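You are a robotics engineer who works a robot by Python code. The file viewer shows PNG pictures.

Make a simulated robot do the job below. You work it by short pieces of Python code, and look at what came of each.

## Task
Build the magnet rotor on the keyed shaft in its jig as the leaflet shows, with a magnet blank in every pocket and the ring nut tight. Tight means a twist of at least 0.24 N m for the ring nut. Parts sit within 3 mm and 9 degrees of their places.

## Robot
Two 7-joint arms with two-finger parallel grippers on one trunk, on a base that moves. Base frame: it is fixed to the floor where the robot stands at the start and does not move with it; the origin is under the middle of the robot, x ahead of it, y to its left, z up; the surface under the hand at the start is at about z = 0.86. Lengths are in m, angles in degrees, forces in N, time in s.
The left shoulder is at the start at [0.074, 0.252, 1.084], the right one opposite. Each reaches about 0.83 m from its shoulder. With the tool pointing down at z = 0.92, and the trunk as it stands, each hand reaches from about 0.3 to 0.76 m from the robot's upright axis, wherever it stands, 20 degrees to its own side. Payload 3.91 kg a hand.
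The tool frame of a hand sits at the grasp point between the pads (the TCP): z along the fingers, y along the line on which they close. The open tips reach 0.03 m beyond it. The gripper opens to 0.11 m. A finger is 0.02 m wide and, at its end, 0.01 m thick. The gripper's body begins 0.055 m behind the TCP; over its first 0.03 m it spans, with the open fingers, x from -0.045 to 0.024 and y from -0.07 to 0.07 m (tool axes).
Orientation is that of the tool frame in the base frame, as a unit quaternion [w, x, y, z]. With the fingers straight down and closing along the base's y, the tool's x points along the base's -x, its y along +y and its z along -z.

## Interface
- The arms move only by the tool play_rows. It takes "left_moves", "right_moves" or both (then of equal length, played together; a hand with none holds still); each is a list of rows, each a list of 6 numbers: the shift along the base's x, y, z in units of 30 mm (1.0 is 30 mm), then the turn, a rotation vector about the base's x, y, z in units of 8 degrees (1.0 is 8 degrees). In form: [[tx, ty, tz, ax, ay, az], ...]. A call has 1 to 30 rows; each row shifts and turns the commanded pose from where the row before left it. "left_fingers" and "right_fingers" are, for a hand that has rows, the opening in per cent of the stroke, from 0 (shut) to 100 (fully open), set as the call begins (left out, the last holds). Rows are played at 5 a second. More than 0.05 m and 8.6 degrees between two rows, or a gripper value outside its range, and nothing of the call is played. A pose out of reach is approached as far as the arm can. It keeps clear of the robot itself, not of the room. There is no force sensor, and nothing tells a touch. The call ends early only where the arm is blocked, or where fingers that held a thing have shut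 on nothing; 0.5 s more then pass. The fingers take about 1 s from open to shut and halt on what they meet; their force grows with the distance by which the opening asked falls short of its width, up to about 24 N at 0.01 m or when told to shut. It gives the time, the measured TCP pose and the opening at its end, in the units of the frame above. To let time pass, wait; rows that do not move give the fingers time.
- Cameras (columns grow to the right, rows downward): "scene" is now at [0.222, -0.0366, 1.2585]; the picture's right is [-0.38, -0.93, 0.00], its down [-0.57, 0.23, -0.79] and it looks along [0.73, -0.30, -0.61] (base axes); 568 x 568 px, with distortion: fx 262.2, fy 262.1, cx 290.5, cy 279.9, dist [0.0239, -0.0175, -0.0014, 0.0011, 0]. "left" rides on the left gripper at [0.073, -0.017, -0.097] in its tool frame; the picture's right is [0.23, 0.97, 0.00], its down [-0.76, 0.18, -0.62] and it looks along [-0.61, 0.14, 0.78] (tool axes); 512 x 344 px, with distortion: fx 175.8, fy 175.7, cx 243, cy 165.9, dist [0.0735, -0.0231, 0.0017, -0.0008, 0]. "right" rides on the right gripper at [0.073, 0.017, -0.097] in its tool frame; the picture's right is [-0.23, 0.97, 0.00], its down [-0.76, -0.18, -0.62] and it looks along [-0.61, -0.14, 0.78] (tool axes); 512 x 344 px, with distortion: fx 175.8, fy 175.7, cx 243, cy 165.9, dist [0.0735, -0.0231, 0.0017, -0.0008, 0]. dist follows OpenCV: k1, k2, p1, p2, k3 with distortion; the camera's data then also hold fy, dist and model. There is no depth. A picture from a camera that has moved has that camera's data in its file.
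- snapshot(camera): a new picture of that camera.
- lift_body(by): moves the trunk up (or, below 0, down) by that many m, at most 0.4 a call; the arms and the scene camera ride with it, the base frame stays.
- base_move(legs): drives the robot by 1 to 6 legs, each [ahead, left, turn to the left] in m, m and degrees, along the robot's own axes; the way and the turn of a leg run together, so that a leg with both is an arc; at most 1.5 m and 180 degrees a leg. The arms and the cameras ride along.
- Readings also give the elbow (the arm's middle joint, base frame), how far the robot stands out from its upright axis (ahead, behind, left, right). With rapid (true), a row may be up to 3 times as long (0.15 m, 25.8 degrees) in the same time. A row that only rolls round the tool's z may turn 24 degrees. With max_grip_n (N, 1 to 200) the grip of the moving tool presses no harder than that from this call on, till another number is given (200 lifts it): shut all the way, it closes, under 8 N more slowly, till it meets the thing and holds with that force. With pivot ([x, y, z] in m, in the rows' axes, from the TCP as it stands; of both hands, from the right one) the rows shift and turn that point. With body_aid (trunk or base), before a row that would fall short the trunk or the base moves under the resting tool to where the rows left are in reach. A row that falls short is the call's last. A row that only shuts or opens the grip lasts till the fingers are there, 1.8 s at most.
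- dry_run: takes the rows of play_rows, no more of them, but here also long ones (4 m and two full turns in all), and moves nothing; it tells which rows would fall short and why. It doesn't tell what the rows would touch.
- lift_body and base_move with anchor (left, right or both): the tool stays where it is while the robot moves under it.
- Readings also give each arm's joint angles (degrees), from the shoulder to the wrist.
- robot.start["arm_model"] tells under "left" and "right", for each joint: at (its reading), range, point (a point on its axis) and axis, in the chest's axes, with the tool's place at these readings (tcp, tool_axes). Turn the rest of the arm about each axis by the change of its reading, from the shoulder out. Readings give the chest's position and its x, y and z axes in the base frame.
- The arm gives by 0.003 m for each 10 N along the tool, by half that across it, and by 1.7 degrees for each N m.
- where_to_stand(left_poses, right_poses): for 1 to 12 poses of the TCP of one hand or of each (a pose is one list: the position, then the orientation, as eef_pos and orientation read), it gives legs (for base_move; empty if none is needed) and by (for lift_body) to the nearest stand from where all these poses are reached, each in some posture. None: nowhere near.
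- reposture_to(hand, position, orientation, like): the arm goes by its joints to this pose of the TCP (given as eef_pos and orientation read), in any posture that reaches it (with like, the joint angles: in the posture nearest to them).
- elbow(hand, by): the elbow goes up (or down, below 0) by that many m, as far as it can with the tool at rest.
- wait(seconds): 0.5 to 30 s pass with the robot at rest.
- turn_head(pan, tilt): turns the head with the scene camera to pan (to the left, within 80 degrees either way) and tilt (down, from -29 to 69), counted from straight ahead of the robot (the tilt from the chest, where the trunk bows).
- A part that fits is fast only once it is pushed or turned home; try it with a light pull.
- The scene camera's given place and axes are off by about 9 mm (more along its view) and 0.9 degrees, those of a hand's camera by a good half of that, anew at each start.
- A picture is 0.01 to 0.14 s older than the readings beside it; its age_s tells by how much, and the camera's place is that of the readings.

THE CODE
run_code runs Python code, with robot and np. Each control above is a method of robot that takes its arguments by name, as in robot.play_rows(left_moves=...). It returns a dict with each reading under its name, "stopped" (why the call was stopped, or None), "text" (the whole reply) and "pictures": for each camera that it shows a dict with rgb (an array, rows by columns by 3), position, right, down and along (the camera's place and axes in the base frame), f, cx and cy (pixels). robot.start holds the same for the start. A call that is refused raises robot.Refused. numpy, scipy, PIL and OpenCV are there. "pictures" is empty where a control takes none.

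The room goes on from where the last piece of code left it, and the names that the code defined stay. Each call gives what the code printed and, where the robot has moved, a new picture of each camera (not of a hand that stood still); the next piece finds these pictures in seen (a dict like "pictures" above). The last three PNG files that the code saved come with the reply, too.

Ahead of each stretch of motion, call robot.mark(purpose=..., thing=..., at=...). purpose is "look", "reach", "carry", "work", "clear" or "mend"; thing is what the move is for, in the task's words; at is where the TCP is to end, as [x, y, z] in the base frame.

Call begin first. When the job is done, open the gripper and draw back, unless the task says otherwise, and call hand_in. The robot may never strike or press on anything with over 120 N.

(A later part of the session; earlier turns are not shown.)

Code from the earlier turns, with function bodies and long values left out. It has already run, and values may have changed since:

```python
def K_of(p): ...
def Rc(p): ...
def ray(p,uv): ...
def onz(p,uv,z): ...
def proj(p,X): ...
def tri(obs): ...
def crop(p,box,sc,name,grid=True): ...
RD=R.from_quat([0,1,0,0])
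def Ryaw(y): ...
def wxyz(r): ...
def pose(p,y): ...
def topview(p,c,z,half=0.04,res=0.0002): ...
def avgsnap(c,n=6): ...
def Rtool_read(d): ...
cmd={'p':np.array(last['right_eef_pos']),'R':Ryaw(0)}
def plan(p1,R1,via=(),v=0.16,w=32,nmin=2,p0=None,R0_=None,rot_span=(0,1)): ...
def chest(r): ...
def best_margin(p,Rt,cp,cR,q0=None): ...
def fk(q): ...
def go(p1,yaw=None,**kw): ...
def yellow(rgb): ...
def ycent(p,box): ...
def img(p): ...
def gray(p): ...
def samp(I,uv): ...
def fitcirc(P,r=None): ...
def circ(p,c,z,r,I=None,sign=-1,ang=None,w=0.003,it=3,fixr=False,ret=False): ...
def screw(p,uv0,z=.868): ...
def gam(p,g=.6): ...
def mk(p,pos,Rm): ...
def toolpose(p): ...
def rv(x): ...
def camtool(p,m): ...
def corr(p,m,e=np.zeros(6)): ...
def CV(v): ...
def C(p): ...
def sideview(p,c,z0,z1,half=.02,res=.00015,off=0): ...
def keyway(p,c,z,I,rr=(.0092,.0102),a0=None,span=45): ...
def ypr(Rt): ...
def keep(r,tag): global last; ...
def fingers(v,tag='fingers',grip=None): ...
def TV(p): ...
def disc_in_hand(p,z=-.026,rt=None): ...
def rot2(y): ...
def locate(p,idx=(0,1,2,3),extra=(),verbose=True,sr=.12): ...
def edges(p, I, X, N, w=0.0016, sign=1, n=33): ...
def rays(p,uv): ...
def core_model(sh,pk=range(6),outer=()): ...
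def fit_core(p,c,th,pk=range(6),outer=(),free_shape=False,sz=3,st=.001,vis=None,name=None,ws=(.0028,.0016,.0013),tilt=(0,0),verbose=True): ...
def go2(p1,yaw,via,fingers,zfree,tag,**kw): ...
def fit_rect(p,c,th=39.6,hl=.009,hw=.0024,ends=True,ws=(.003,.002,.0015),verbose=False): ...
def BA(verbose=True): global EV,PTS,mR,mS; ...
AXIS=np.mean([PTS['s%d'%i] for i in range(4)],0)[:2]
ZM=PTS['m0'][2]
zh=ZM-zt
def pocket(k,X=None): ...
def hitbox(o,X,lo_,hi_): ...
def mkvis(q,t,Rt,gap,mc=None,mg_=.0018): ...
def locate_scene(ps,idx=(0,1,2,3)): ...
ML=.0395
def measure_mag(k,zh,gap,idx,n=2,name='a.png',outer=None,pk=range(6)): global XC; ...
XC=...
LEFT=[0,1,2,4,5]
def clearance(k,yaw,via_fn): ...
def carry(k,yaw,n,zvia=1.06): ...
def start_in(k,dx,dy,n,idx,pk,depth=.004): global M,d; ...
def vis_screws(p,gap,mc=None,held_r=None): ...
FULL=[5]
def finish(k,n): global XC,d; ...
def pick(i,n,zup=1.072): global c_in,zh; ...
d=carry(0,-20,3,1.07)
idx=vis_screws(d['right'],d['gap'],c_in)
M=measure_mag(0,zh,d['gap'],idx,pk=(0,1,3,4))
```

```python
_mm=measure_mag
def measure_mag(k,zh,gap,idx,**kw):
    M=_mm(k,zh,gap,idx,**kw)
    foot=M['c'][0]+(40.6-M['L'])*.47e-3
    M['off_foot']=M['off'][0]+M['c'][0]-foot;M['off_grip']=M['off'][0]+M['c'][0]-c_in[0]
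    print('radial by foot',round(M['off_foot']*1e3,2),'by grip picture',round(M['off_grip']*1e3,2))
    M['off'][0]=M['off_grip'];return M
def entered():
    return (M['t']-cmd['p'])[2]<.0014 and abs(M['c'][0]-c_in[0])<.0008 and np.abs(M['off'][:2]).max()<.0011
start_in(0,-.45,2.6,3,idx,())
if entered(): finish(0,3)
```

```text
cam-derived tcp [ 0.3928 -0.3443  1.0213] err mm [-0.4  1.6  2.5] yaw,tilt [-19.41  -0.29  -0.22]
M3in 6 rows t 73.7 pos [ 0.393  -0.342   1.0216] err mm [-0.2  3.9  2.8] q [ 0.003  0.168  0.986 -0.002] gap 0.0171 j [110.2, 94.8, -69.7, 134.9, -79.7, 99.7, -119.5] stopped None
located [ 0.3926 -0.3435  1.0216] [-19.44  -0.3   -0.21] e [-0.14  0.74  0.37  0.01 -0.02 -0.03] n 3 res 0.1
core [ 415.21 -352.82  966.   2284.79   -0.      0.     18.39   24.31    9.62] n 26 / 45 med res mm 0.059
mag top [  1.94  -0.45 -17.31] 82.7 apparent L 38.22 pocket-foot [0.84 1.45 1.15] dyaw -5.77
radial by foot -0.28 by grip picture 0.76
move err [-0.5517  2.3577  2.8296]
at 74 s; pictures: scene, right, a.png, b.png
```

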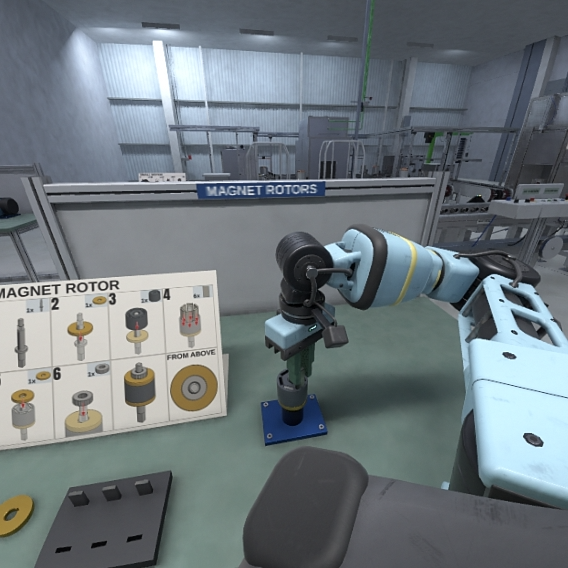

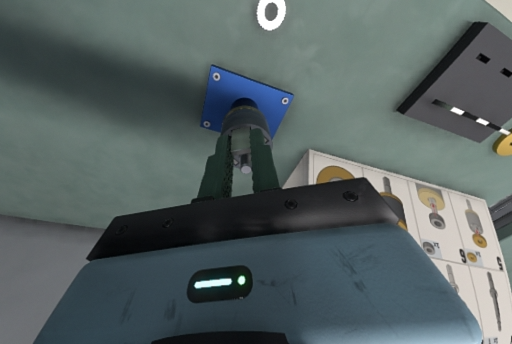

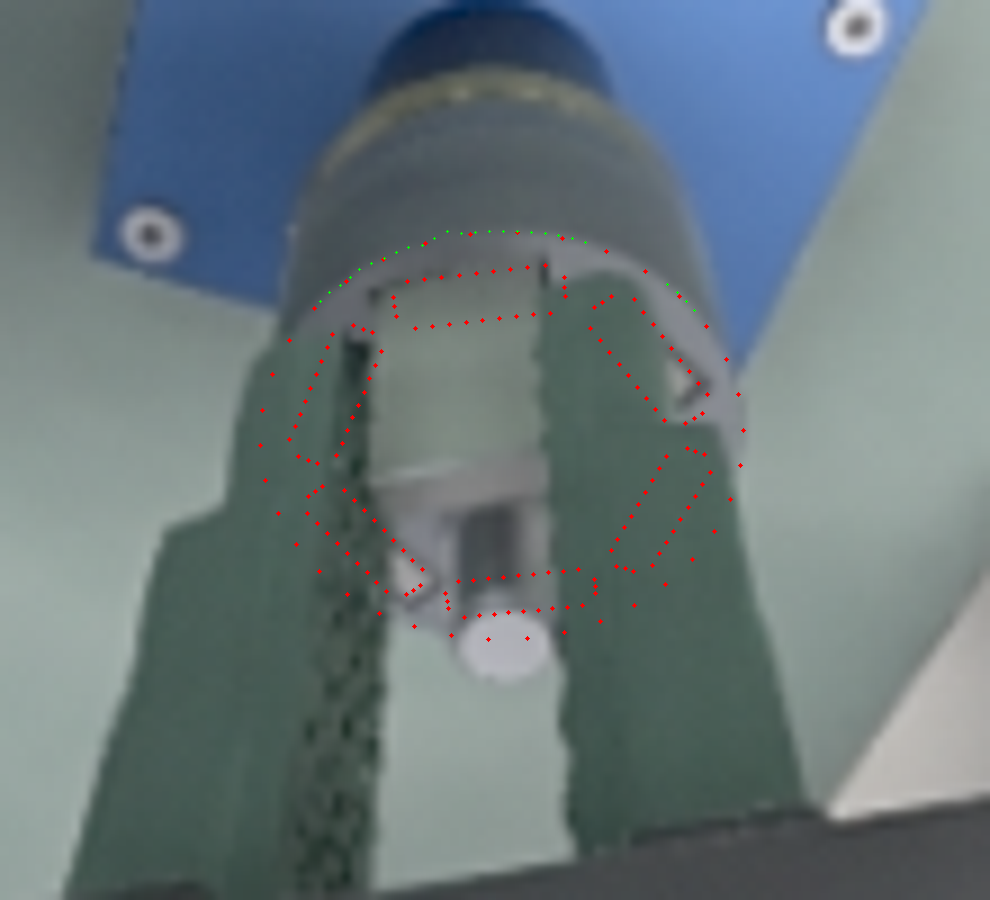

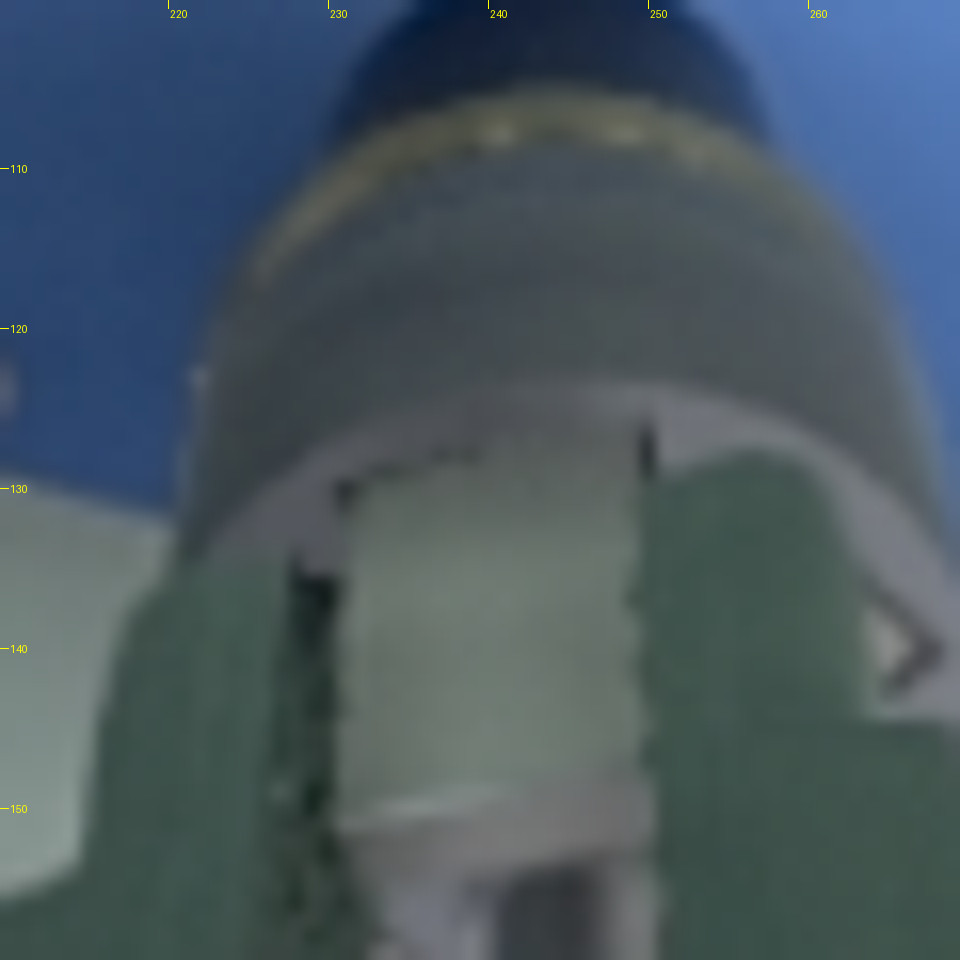

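```python
import inspect,re
_fc=fit_core
def fit_core(p,c,th,pk=range(6),**kw):
    x=_fc(p,c,th,pk=pk,**kw)
    if len(pk)==0 or abs(x[3]-th)>4:x[3]=th
    return x
robot.mark(purpose="mend",thing="magnet blank 3 on the pocket's edge",at=[0.3935,-0.345,0.998])
c0=cmd['p'].copy();e=M['Rv']@np.array([.001,-.0006,0]);e[2]=0
d=go(c0+e+[0,0,.0045],via=[c0+[0,0,.004]],v=.012,tag='M3ease')
M=measure_mag(0,zh,d['gap'],idx,pk=(0,));print('move err',(M['t']-cmd['p'])*1e3)
crop(gam(M['p'],.7),(210,100,270,160),16,'b.png')
```

```text
cam-derived tcp [ 0.3942 -0.3446  1.0247] err mm [0.3 2.1 1.4] yaw,tilt [-19.42  -0.18  -0.03]
M3ease 3 rows t 74.5 pos [ 0.3934 -0.3439  1.0242] err mm [-0.5  2.9  0.9] q [0.002 0.168 0.986 0.   ] gap 0.0171 j [110.3, 94.8, -69.3, 134.4, -79.2, 100.1, -119.9] stopped None
located [ 0.3934 -0.3446  1.0248] [-19.42  -0.16  -0.02] e [-0.8   0.05  0.05  0.01  0.01 -0.  ] n 3 res 0.02
core [ 415.4  -353.72  965.98  131.37   -0.     -0.     18.39   24.31    9.62] n 30 / 69 med res mm 0.085
mag top [  1.9   -0.39 -17.31] 79.8 apparent L 39.78 pocket-foot [ 0.36 -1.23 -1.97] dyaw 0.79
radial by foot -0.02 by grip picture 0.25
move err [-0.5445  2.196   1.4475]
at 75 s; pictures: scene, right, a.png, b.png
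```

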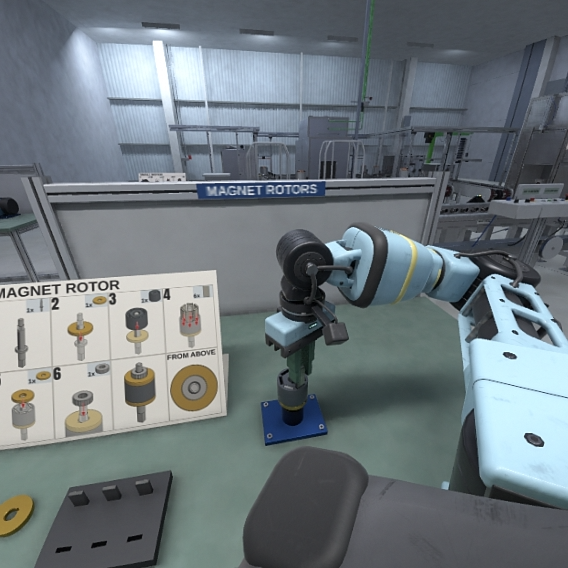

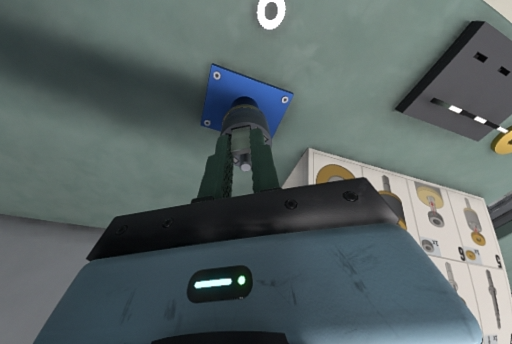

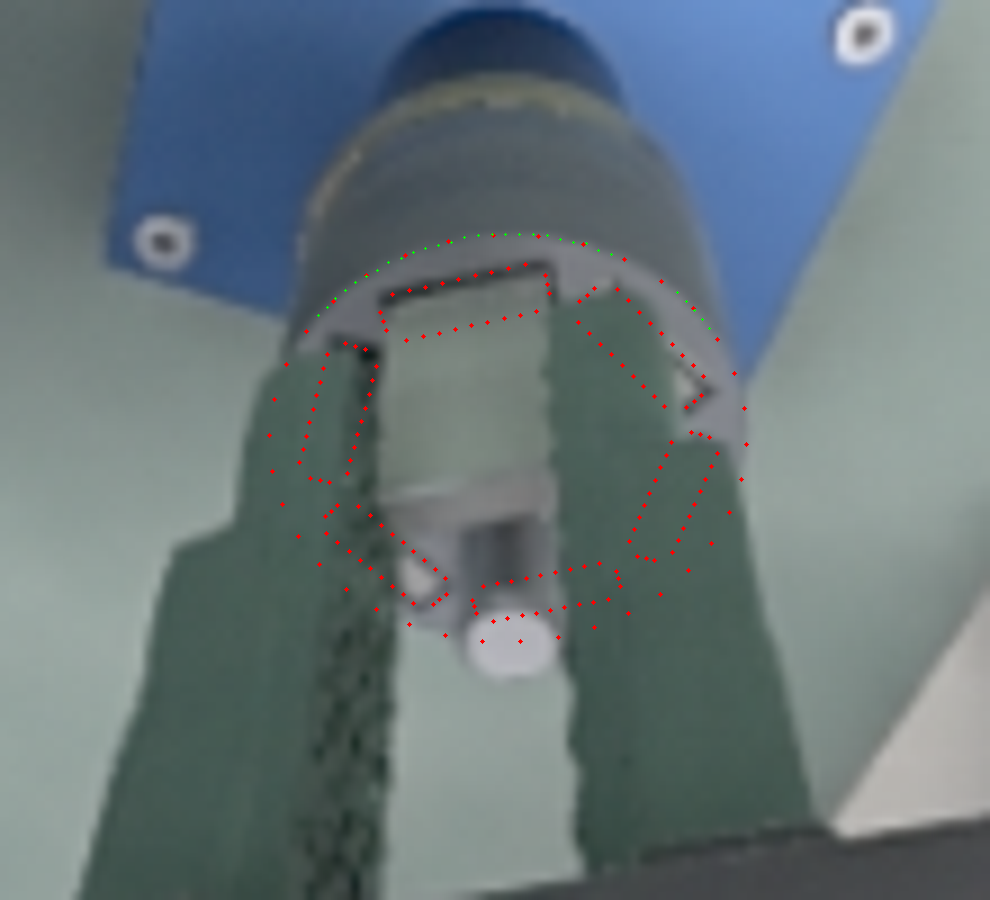

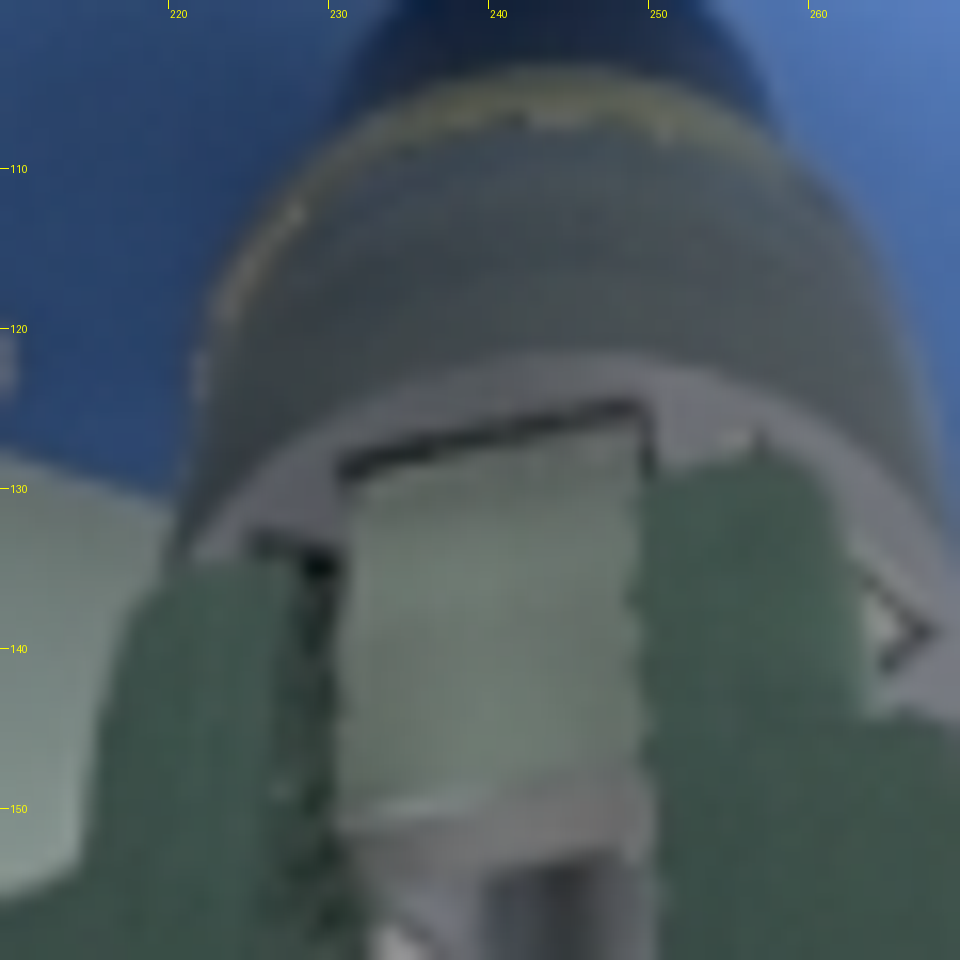

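```python
robot.mark(purpose="carry",thing="magnet blank 3 into its pocket",at=[0.3936,-0.3451,0.998])
start_in(0,.45,-.4,3,idx,(),depth=.005)
if (M['t']-cmd['p'])[2]<.0014: finish(0,3)
```

```text
cam-derived tcp [ 0.3932 -0.3462  1.0179] err mm [-0.5 -1.1  0.1] yaw,tilt [-19.39  -0.09   0.08]
M3in 5 rows t 75.8 pos [ 0.3929 -0.3444  1.0167] err mm [-0.8  0.7 -1.1] q [0.002 0.168 0.986 0.001] gap 0.0171 j [109.4, 95.3, -70.0, 134.5, -80.2, 98.7, -120.5] stopped None
located [ 0.3934 -0.3458  1.0176] [-19.47  -0.1    0.09] e [ 0.23  0.43 -0.34  0.01 -0.01 -0.08] n 3 res 0.04
core [   415.88   -354.28    966.   -13890.28     -0.       -0.       18.39
     24.31      9.62] n 20 / 45 med res mm 0.076
mag top [  1.57  -0.44 -17.31] 85.0 apparent L 43.85 pocket-foot [ 1.04 -0.13  5.21] dyaw -0.09
radial by foot 2.57 by grip picture 0.59
move err [-0.2891 -0.6899 -0.2088]
  cam-derived tcp [ 0.3941 -0.345   1.0015] err mm [0.1 1.1 3.5] yaw,tilt [-19.35  -0.12   0.01]
M3down 4 rows t 76.9 pos [ 0.3944 -0.3449  0.9995] err mm [0.5 1.2 1.5] q [0.001 0.169 0.986 0.   ] gap 0.0171 j [107.2, 95.6, -71.8, 134.8, -82.7, 96.0, -120.9] stopped None
  cam-derived tcp [ 0.3936 -0.3475  1.0006] err mm [-0.3 -1.3  2.6] yaw,tilt [-19.42   0.07  -0.22]
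relM3 t 77.5 [ 0.3949 -0.3482  0.9997] [-0.001  0.169  0.986 -0.002] gap 0.0286 None
located [ 0.3941 -0.3481  1.0001] [-19.44   0.05  -0.22] e [ 0.55 -0.66 -0.48 -0.   -0.02 -0.02] n 3 res 0.07
move err [ 0.2206 -2.0049  2.0963]
core [ 415.93 -353.77  965.98  131.19   -0.      0.     18.39   24.31    9.62] n 22 / 117 med res mm 0.129
at 78 s; pictures: scene, right, a.png, b.png
```

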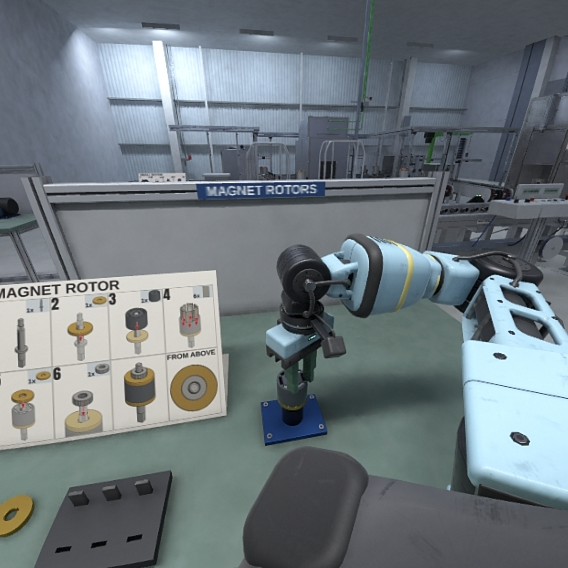

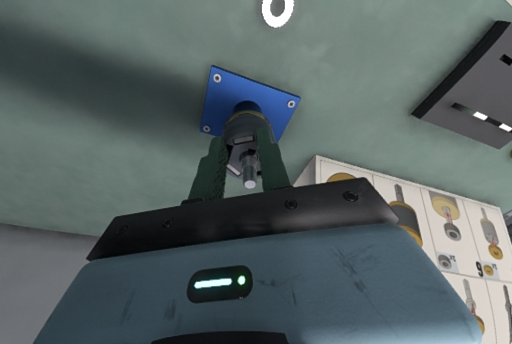

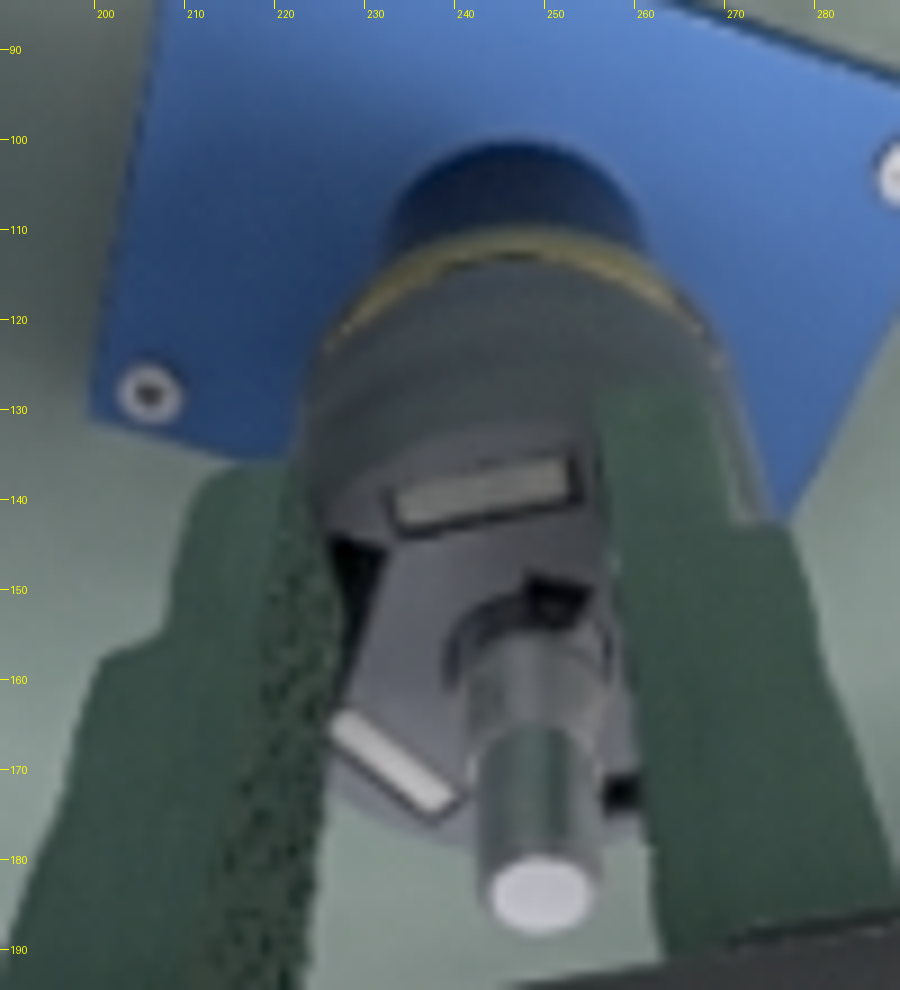

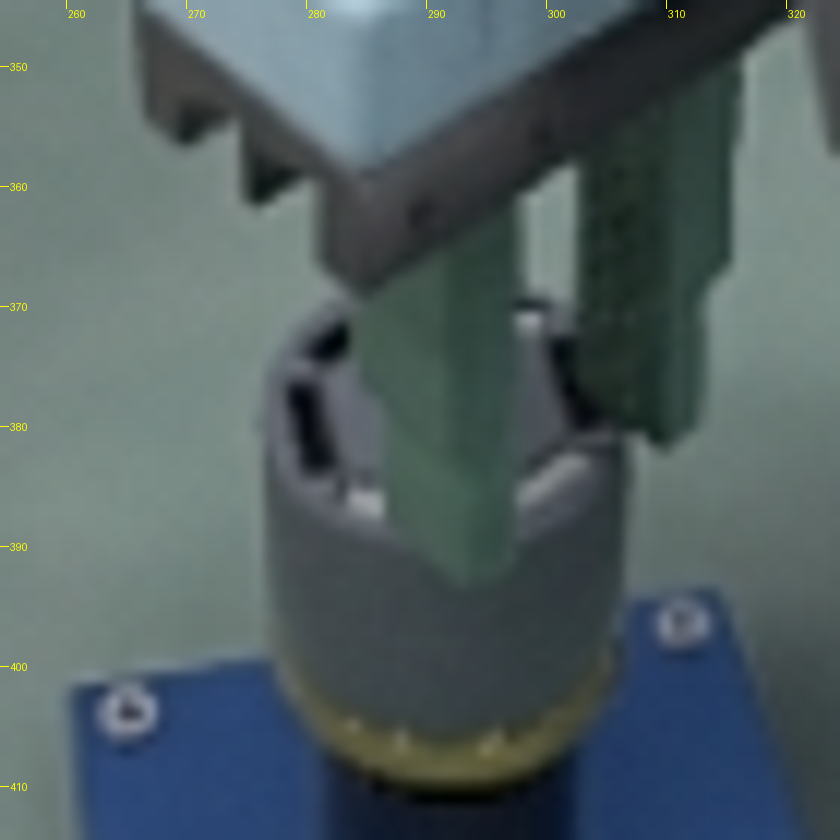

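```python
XC[:2]=[415.4,-353.9];XC[3]=130.7
cmd['p'][1]+=.0007
d=pick(0,4,1.062)
d=carry(3,-20,4,1.072)
idx=vis_screws(d['right'],d['gap'],c_in);print(idx)
M=measure_mag(3,zh,d['gap'],idx,pk=(1,3,4));print('move err',(M['t']-cmd['p'])*1e3)
crop(gam(M['p'],.7),(210,100,270,160),16,'b.png')
```

```text
cam-derived tcp [ 0.5445 -0.1258  0.9479] err mm [ 1.9 -2.4 -2.1] yaw,tilt [-50.39  -0.18  -0.06]
overM4 12 rows t 80.3 pos [ 0.5437 -0.1234  0.9483] err mm [ 1.  -0.  -1.7] q [0.001 0.425 0.905 0.001] gap 0.0281 j [108.5, 44.5, -82.1, 112.8, -94.0, 94.5, -61.9] stopped None
rect [ -0.3303  -0.3453 -42.6271] 89.3 18.05 4.58
  cam-derived tcp [ 0.5423 -0.1225  0.9239] err mm [-0.3  0.9 -0.2] yaw,tilt [-50.32  -0.13   0.02]
atM4 4 rows t 81.5 pos [ 0.5423 -0.1217  0.9244] err mm [-0.4  1.7  0.3] q [0.001 0.424 0.906 0.001] gap 0.0281 j [106.0, 44.3, -83.3, 112.7, -96.8, 92.4, -61.9] stopped None
rect [  1.3479  -1.3667 -18.0495] 88.5 17.12 4.58
  cam-derived tcp [ 0.5422 -0.1227  0.9238] err mm [-0.5  0.7 -0.3] yaw,tilt [-50.32  -0.13   0.02]
gripM4 t 82.5 [ 0.5421 -0.1219  0.9243] [0.001 0.424 0.906 0.001] gap 0.017 None
rect [  1.3382  -0.4    -18.0019] 89.0 14.0 4.62
zs [0.9239 0.9244 0.9241 0.9238 0.9243]
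  cam-derived tcp [ 0.4335 -0.3603  1.0263] err mm [-0.4 -0.2 -1.2] yaw,tilt [-19.19  -0.14   0.14]
M4over 14 rows t 85.6 pos [ 0.434  -0.3601  1.0254] err mm [ 0.1  0.  -2.1] q [0.    0.167 0.986 0.002] gap 0.017 j [112.2, 89.5, -72.5, 125.6, -81.8, 101.0, -123.9] stopped None
(1, 2, 3)
located [ 0.4332 -0.3603  1.026 ] [-19.14  -0.13   0.15] e [-0.3   0.02 -0.27  0.01  0.01  0.05] n 3 res 0.04
core [ 414.81 -354.    966.    130.93   -0.      0.     18.39   24.31    9.62] n 93 / 117 med res mm 0.068
mag top [ -0.03  -0.46 -18.  ] 97.2 apparent L 36.61 pocket-foot [ 1.88  0.2  -2.49] dyaw 0.07
radial by foot 0.0 by grip picture 0.51
move err [-0.7313 -0.1544 -1.5172]
at 86 s; pictures: scene, right, a.png, b.png
```

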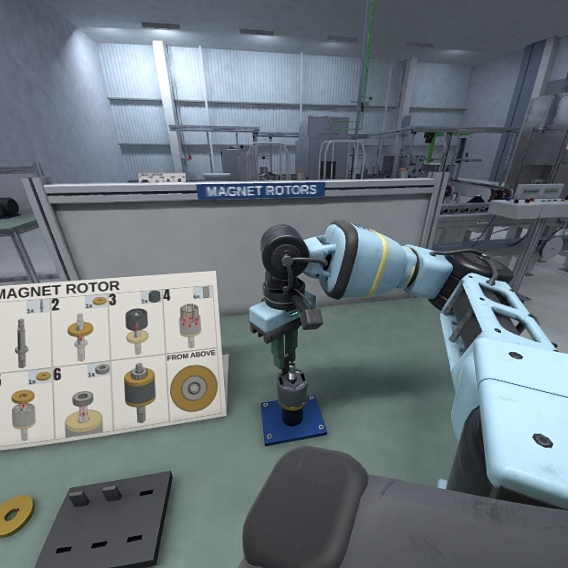

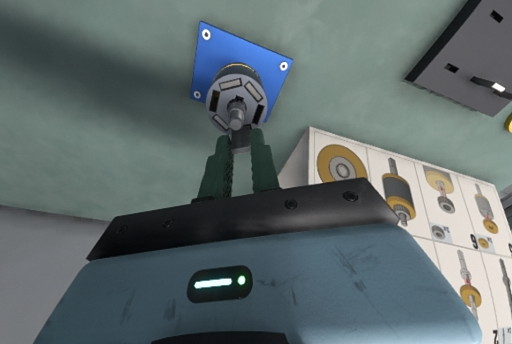

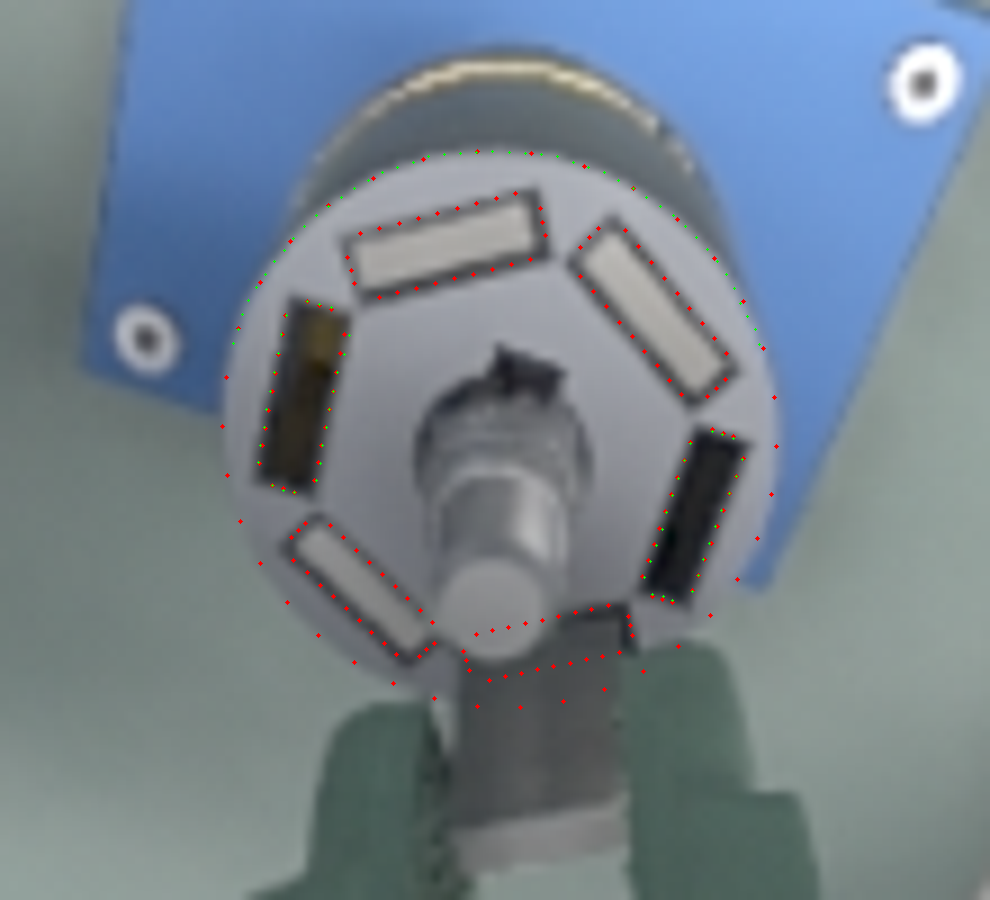

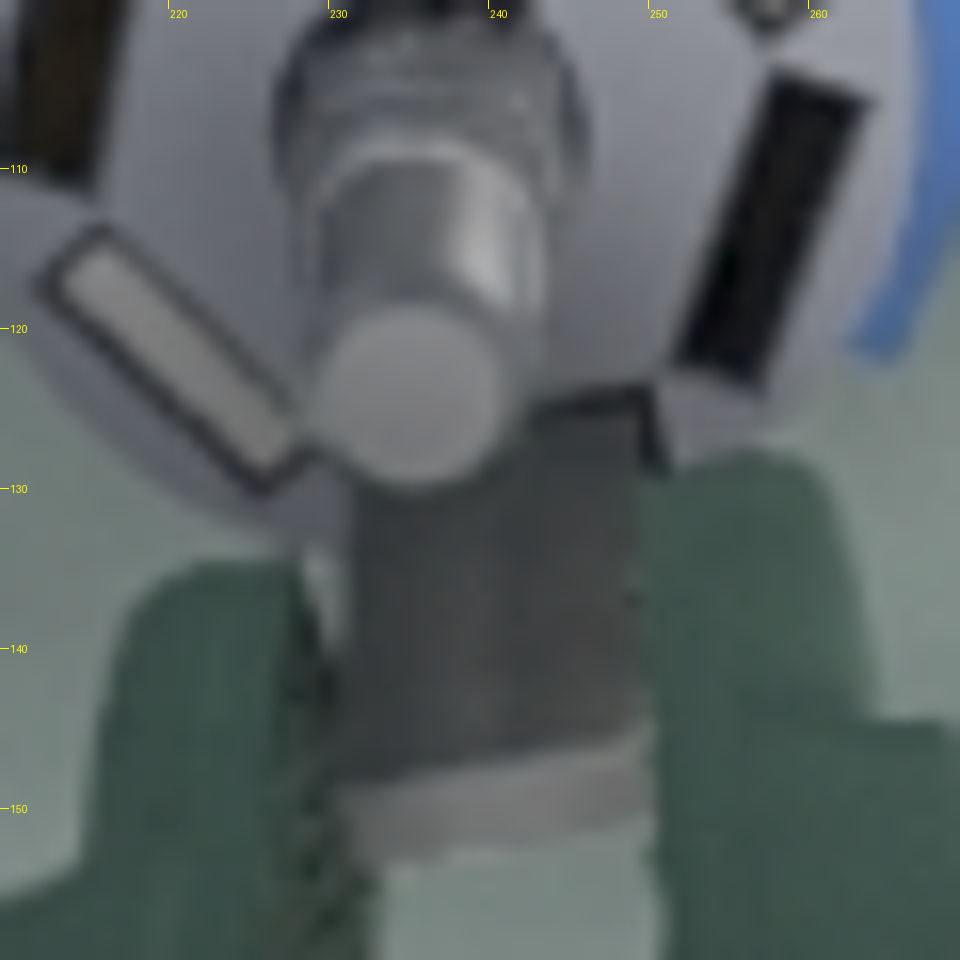

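```python
XC=M['X'].copy()
start_in(3,.3,.1,4,idx,(1,4),depth=.006)
if M['off'][2]>.003: finish(3,4)
```

```text
cam-derived tcp [ 0.4353 -0.3601  1.0184] err mm [1.8 0.2 0.9] yaw,tilt [-19.18   0.05   0.25]
M4in 5 rows t 87.1 pos [ 0.4356 -0.3593  1.0189] err mm [2.1 1.  1.4] q [-0.001  0.166  0.986  0.002] gap 0.017 j [111.4, 89.5, -73.0, 125.5, -82.6, 100.0, -124.2] stopped None
located [ 0.4347 -0.3605  1.0191] [-19.08   0.06   0.23] e [-0.6  -0.38  0.73 -0.03  0.02  0.1 ] n 3 res 0.06
core [ 415.57 -354.5   965.94  130.34   -0.     -0.     18.39   24.31    9.62] n 89 / 93 med res mm 0.094
mag top [  1.06  -0.43 -18.  ] 99.0 apparent L 40.8 pocket-foot [ 0.4  -0.56  4.35] dyaw -0.58
radial by foot 0.49 by grip picture 0.11
move err [ 1.1813 -0.1926  1.598 ]
  cam-derived tcp [ 0.4351 -0.3604  1.0004] err mm [0.5 0.6 2.4] yaw,tilt [-19.23   0.14   0.15]
M4down 4 rows t 88.1 pos [ 0.4353 -0.3606  1.0004] err mm [0.7 0.4 2.4] q [-0.001  0.167  0.986  0.001] gap 0.017 j [108.9, 90.0, -74.5, 125.8, -84.7, 96.9, -124.6] stopped None
  cam-derived tcp [ 0.4371 -0.3628  0.9999] err mm [ 2.5 -1.8  1.9] yaw,tilt [-19.24   0.07   0.28]
relM4 t 88.7 [ 0.4358 -0.361   0.9998] [-0.002  0.167  0.986  0.002] gap 0.0282 None
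located [ 0.4362 -0.3615  0.9999] [-19.24   0.09   0.31] e [-0.94  1.37 -0.04  0.03  0.01 -0.  ] n 3 res 0.06
move err [ 1.5469 -0.4055  1.887 ]
core [ 415.96 -354.9   965.81  130.17   -0.      0.     18.39   24.31    9.62] n 81 / 93 med res mm 0.077
at 89 s; pictures: scene, right, a.png, b.png
```

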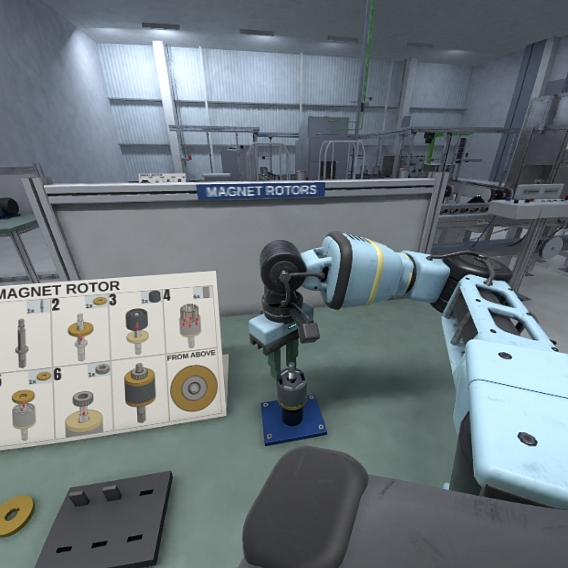

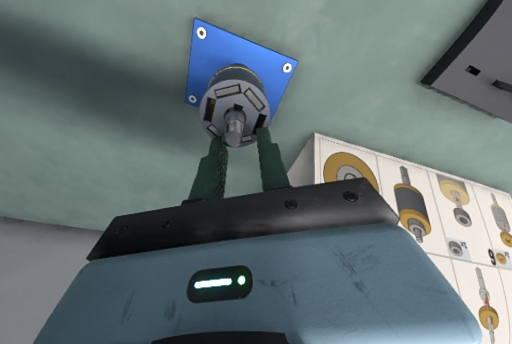

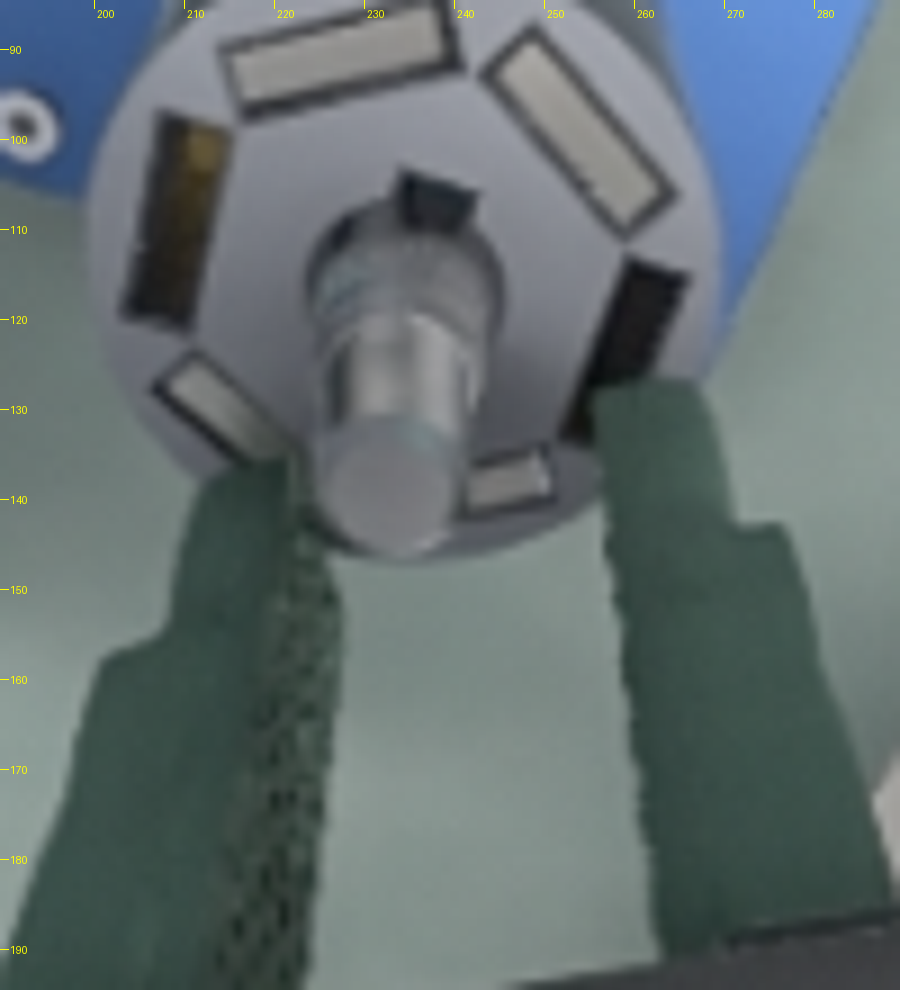

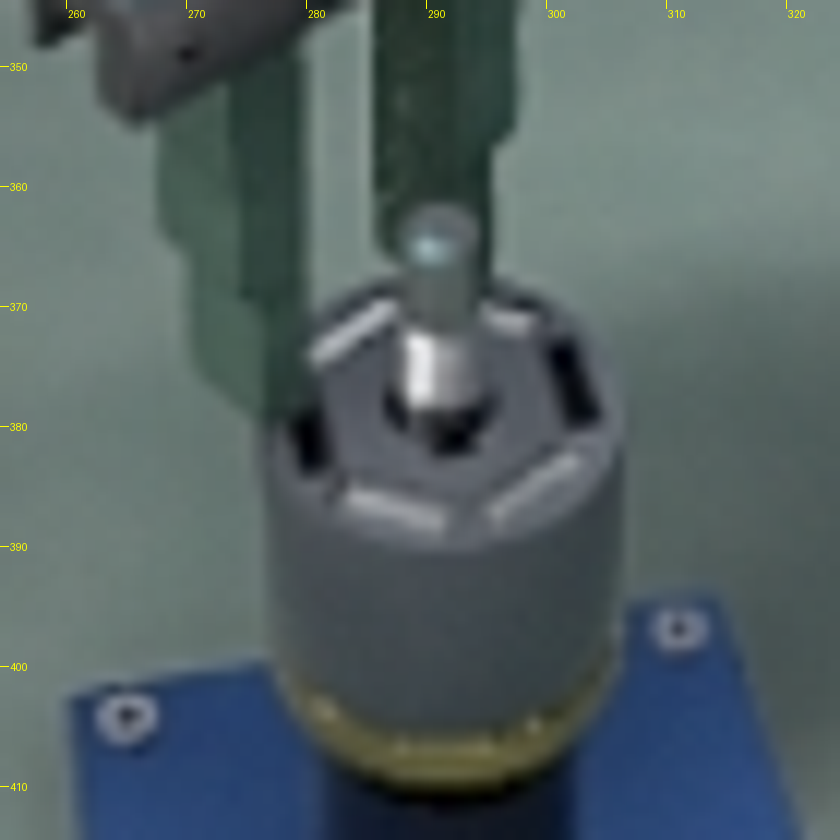

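```python
d=pick(1,5,1.068)
d=carry(1,-140,5,1.08)
idx=vis_screws(d['right'],d['gap'],c_in);print(idx)
M=measure_mag(1,zh,d['gap'],idx,pk=(1,4));print('move err',(M['t']-cmd['p'])*1e3,M['Rv'].T@(M['t']-cmd['p'])*1e3)
crop(gam(M['p'],.7),(210,100,270,160),16,'b.png')
```

```text
cam-derived tcp [ 0.5755 -0.0959  0.9473] err mm [-1.9 -1.  -2.7] yaw,tilt [-50.21  -0.11   0.15]
overM5 14 rows t 91.9 pos [ 0.5765 -0.0941  0.9471] err mm [-0.9  0.9 -2.9] q [0.001 0.424 0.906 0.001] gap 0.0282 j [109.1, 37.4, -82.4, 103.9, -94.6, 94.4, -63.8] stopped None
rect [  1.4069   0.5279 -42.0316] 90.0 18.4 4.63
  cam-derived tcp [ 0.5785 -0.0957  0.9232] err mm [ 1.1 -0.8 -0.9] yaw,tilt [-50.23  -0.16   0.08]
atM5 4 rows t 93.2 pos [ 0.5775 -0.0949  0.9241] err mm [0.1 0.1 0. ] q [0.001 0.424 0.906 0.002] gap 0.0282 j [106.9, 37.3, -83.5, 103.3, -97.0, 92.3, -64.3] stopped None
rect [ -0.5014  -0.7115 -17.6999] 91.1 16.99 4.58
  cam-derived tcp [ 0.5786 -0.0958  0.9231] err mm [ 1.1 -0.9 -1. ] yaw,tilt [-50.22  -0.19   0.1 ]
gripM5 t 94.1 [ 0.5776 -0.095   0.924 ] [0.001 0.424 0.906 0.002] gap 0.0173 None
rect [ -0.6473  -0.4001 -17.6   ] 91.0 14.0 4.53
zs [0.9232 0.9241 0.9241 0.9231 0.924 ]
Traceback (most recent call last):
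  File "code52", line 3, in <module>
    d=carry(1,-140,5,1.08)
  File "code43", line 6, in carry
    return go([*tgt,.966+.004+ML-zh],yaw,via=[[*p0[:2],1.0],[*(tgt+u*.1),zvia],[*(tgt+out),zvia]],v=.17,w=45,rot_span=(.17,.8),tag='M%dover'%n)
  File "code13", line 8, in go
    return _go(p1,yaw,**k2)
  File "code8", line 33, in go
    r=robot.play_rows(**a)
Refused: row 6 steps farther than a row can; nothing moved
at 94 s; pictures: scene, right
```

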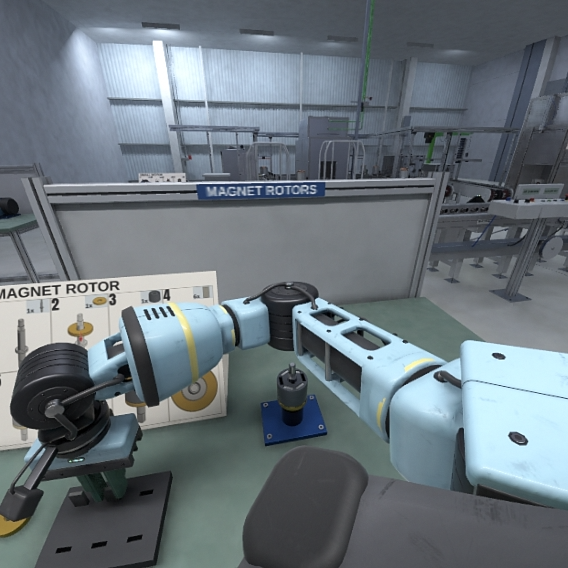

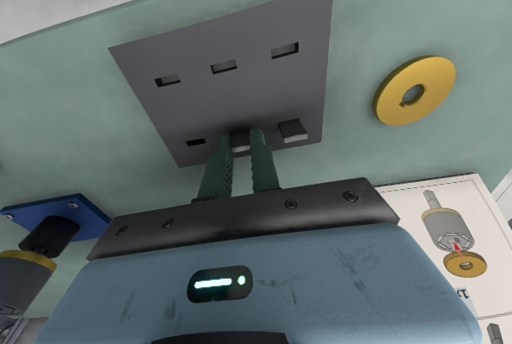

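```python
_plan=plan
def plan(p1,R1,via=(),w=32,**kw): return _plan(p1,R1,via,w=min(w,41),**kw)
d=carry(1,-140,5,1.08)
idx=vis_screws(d['right'],d['gap'],c_in);print(idx)
M=measure_mag(1,zh,d['gap'],idx,pk=(1,4));print('move err',(M['t']-cmd['p'])*1e3,M['Rv'].T@(M['t']-cmd['p'])*1e3)
crop(gam(M['p'],.7),(210,100,270,160),16,'b.png')
```

```text
cam-derived tcp [ 0.3974 -0.3694  1.0275] err mm [-1.5  0.   0.4] yaw,tilt [-139.66   -0.04   -0.05]
M5over 22 rows t 98.8 pos [ 0.3989 -0.3673  1.0273] err mm [-0.   2.1  0.2] q [0.002 0.939 0.345 0.   ] gap 0.017 j [117.0, 96.0, -75.5, 130.6, -80.1, 101.6, -4.8] stopped None
(0, 3)
located [ 0.4009 -0.3696  1.0278] [-139.56   -0.1    -0.05] e [ 3.47 -0.22  0.3   0.   -0.06  0.1 ] n 2 res 0.06
core [ 414.   -354.32  966.    130.71   -0.      0.     18.39   24.31    9.62] n 69 / 93 med res mm 0.087
mag top [ -2.9  -0.4 -17.6] 89.4 apparent L 36.08 pocket-foot [ 4.4  -2.74 -4.68] dyaw 0.26
radial by foot 2.27 by grip picture 2.14
move err [ 1.9701 -0.21    0.6926] [-1.3636  1.4391  0.689 ]
at 99 s; pictures: scene, right, a.png, b.png
```

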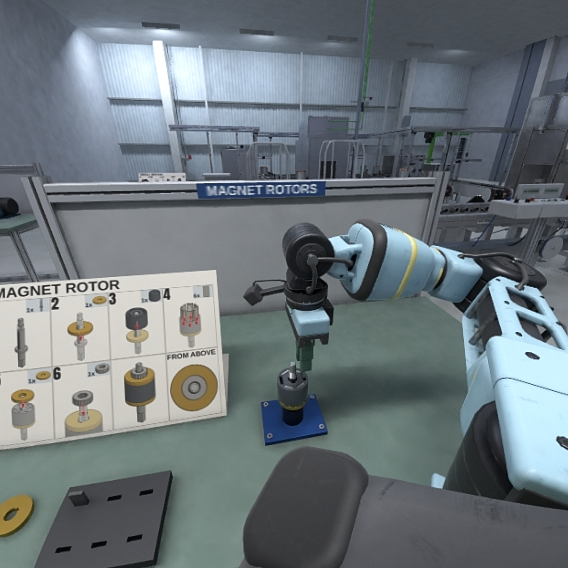

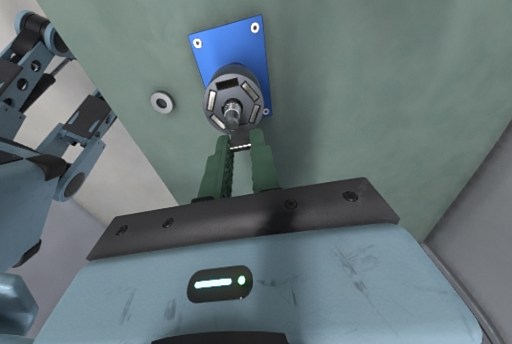

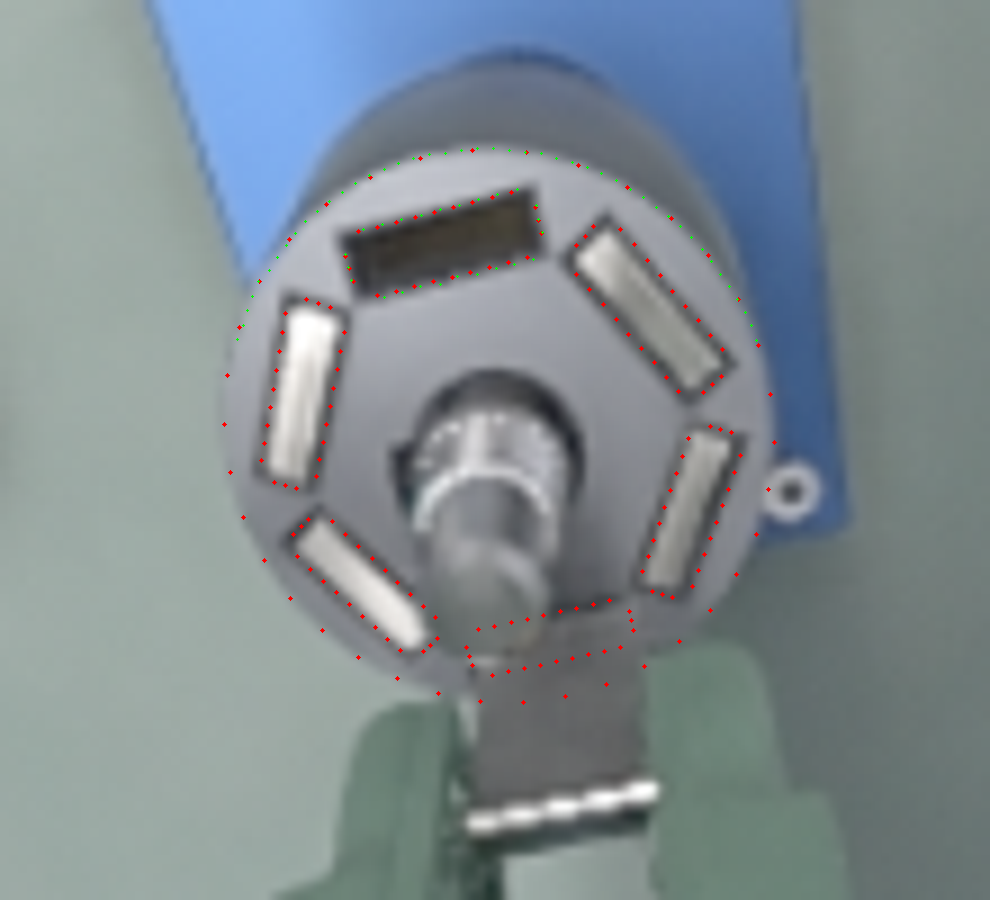

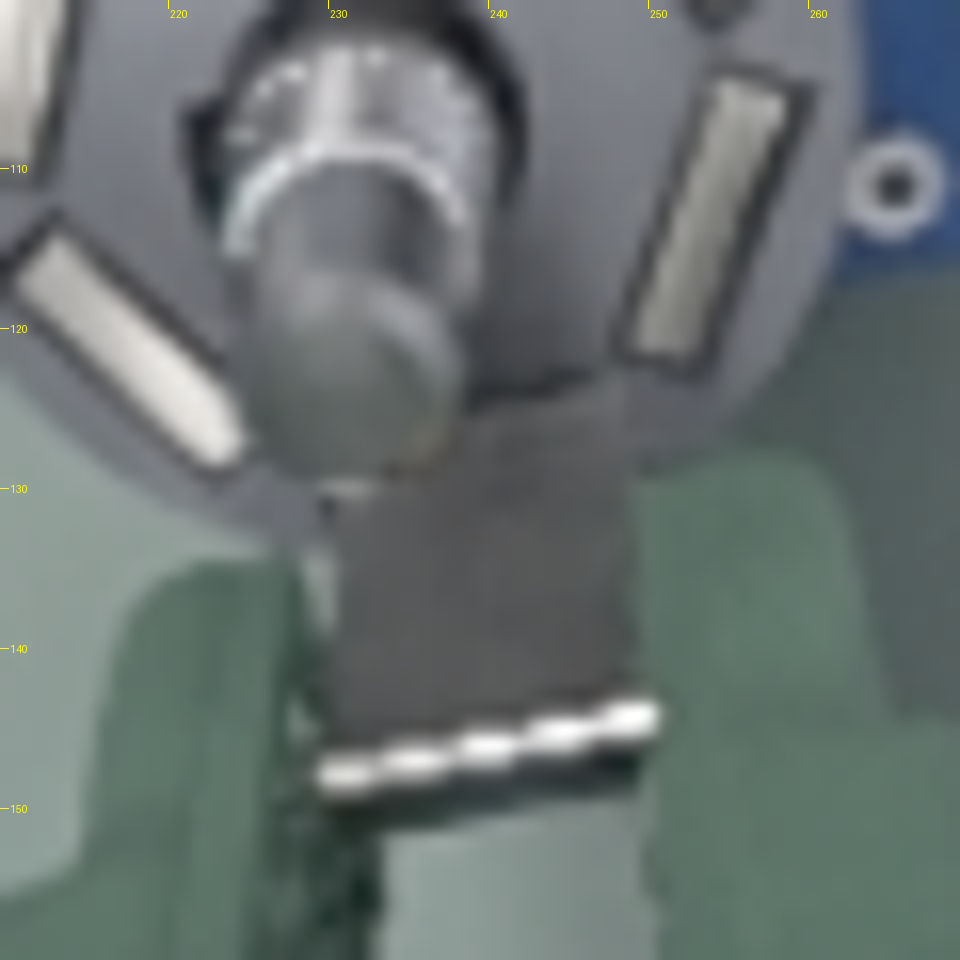

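```python
def to_mouth(k,dx,dy,n,idx,pk,h=.002):
    global M,d,XC
    t,Rv=M['t'],M['Rv'];cmd['p']=t.copy();e=Rv@np.array([dx,dy,0])*1e-3;e[2]=min(0,h-(t[2]+zh-ML-.966))
    d=go(t+e,v=.008,tag='M%dmouth'%n)
    M=measure_mag(k,zh,d['gap'],idx,pk=pk);print('move err',(M['t']-cmd['p'])*1e3,M['Rv'].T@(M['t']-cmd['p'])*1e3)
    crop(gam(M['p'],.7),(210,100,270,160),16,'b.png')
XC=M['X'].copy()
to_mouth(1,1.7,-2.3,5,idx,(1,4))
```

```text
cam-derived tcp [ 0.3988 -0.3684  1.025 ] err mm [ 0.7  0.5 -0.1] yaw,tilt [-139.67   -0.07   -0.14]
M5mouth 4 rows t 99.9 pos [ 0.3974 -0.3671  1.0249] err mm [-0.7  1.9 -0.2] q [0.001 0.939 0.345 0.001] gap 0.017 j [116.6, 96.3, -75.7, 131.0, -80.4, 101.0, -4.8] stopped None
located [ 0.3998 -0.3688  1.0243] [-139.7    -0.08   -0.16] e [ 1.06 -0.38 -0.72 -0.02 -0.01 -0.04] n 2 res 0.04
core [ 414.15 -354.01  965.92  130.65   -0.      0.     18.39   24.31    9.62] n 69 / 93 med res mm 0.1
mag top [ -2.9  -0.4 -17.6] 89.3 apparent L 38.56 pocket-foot [ 3.72 -1.68 -1.26] dyaw 0.35
radial by foot 2.76 by grip picture 1.46
move err [ 1.7342  0.1446 -0.8117] [-1.4168  1.0087 -0.8137]
at 100 s; pictures: scene, right, a.png, b.png
```

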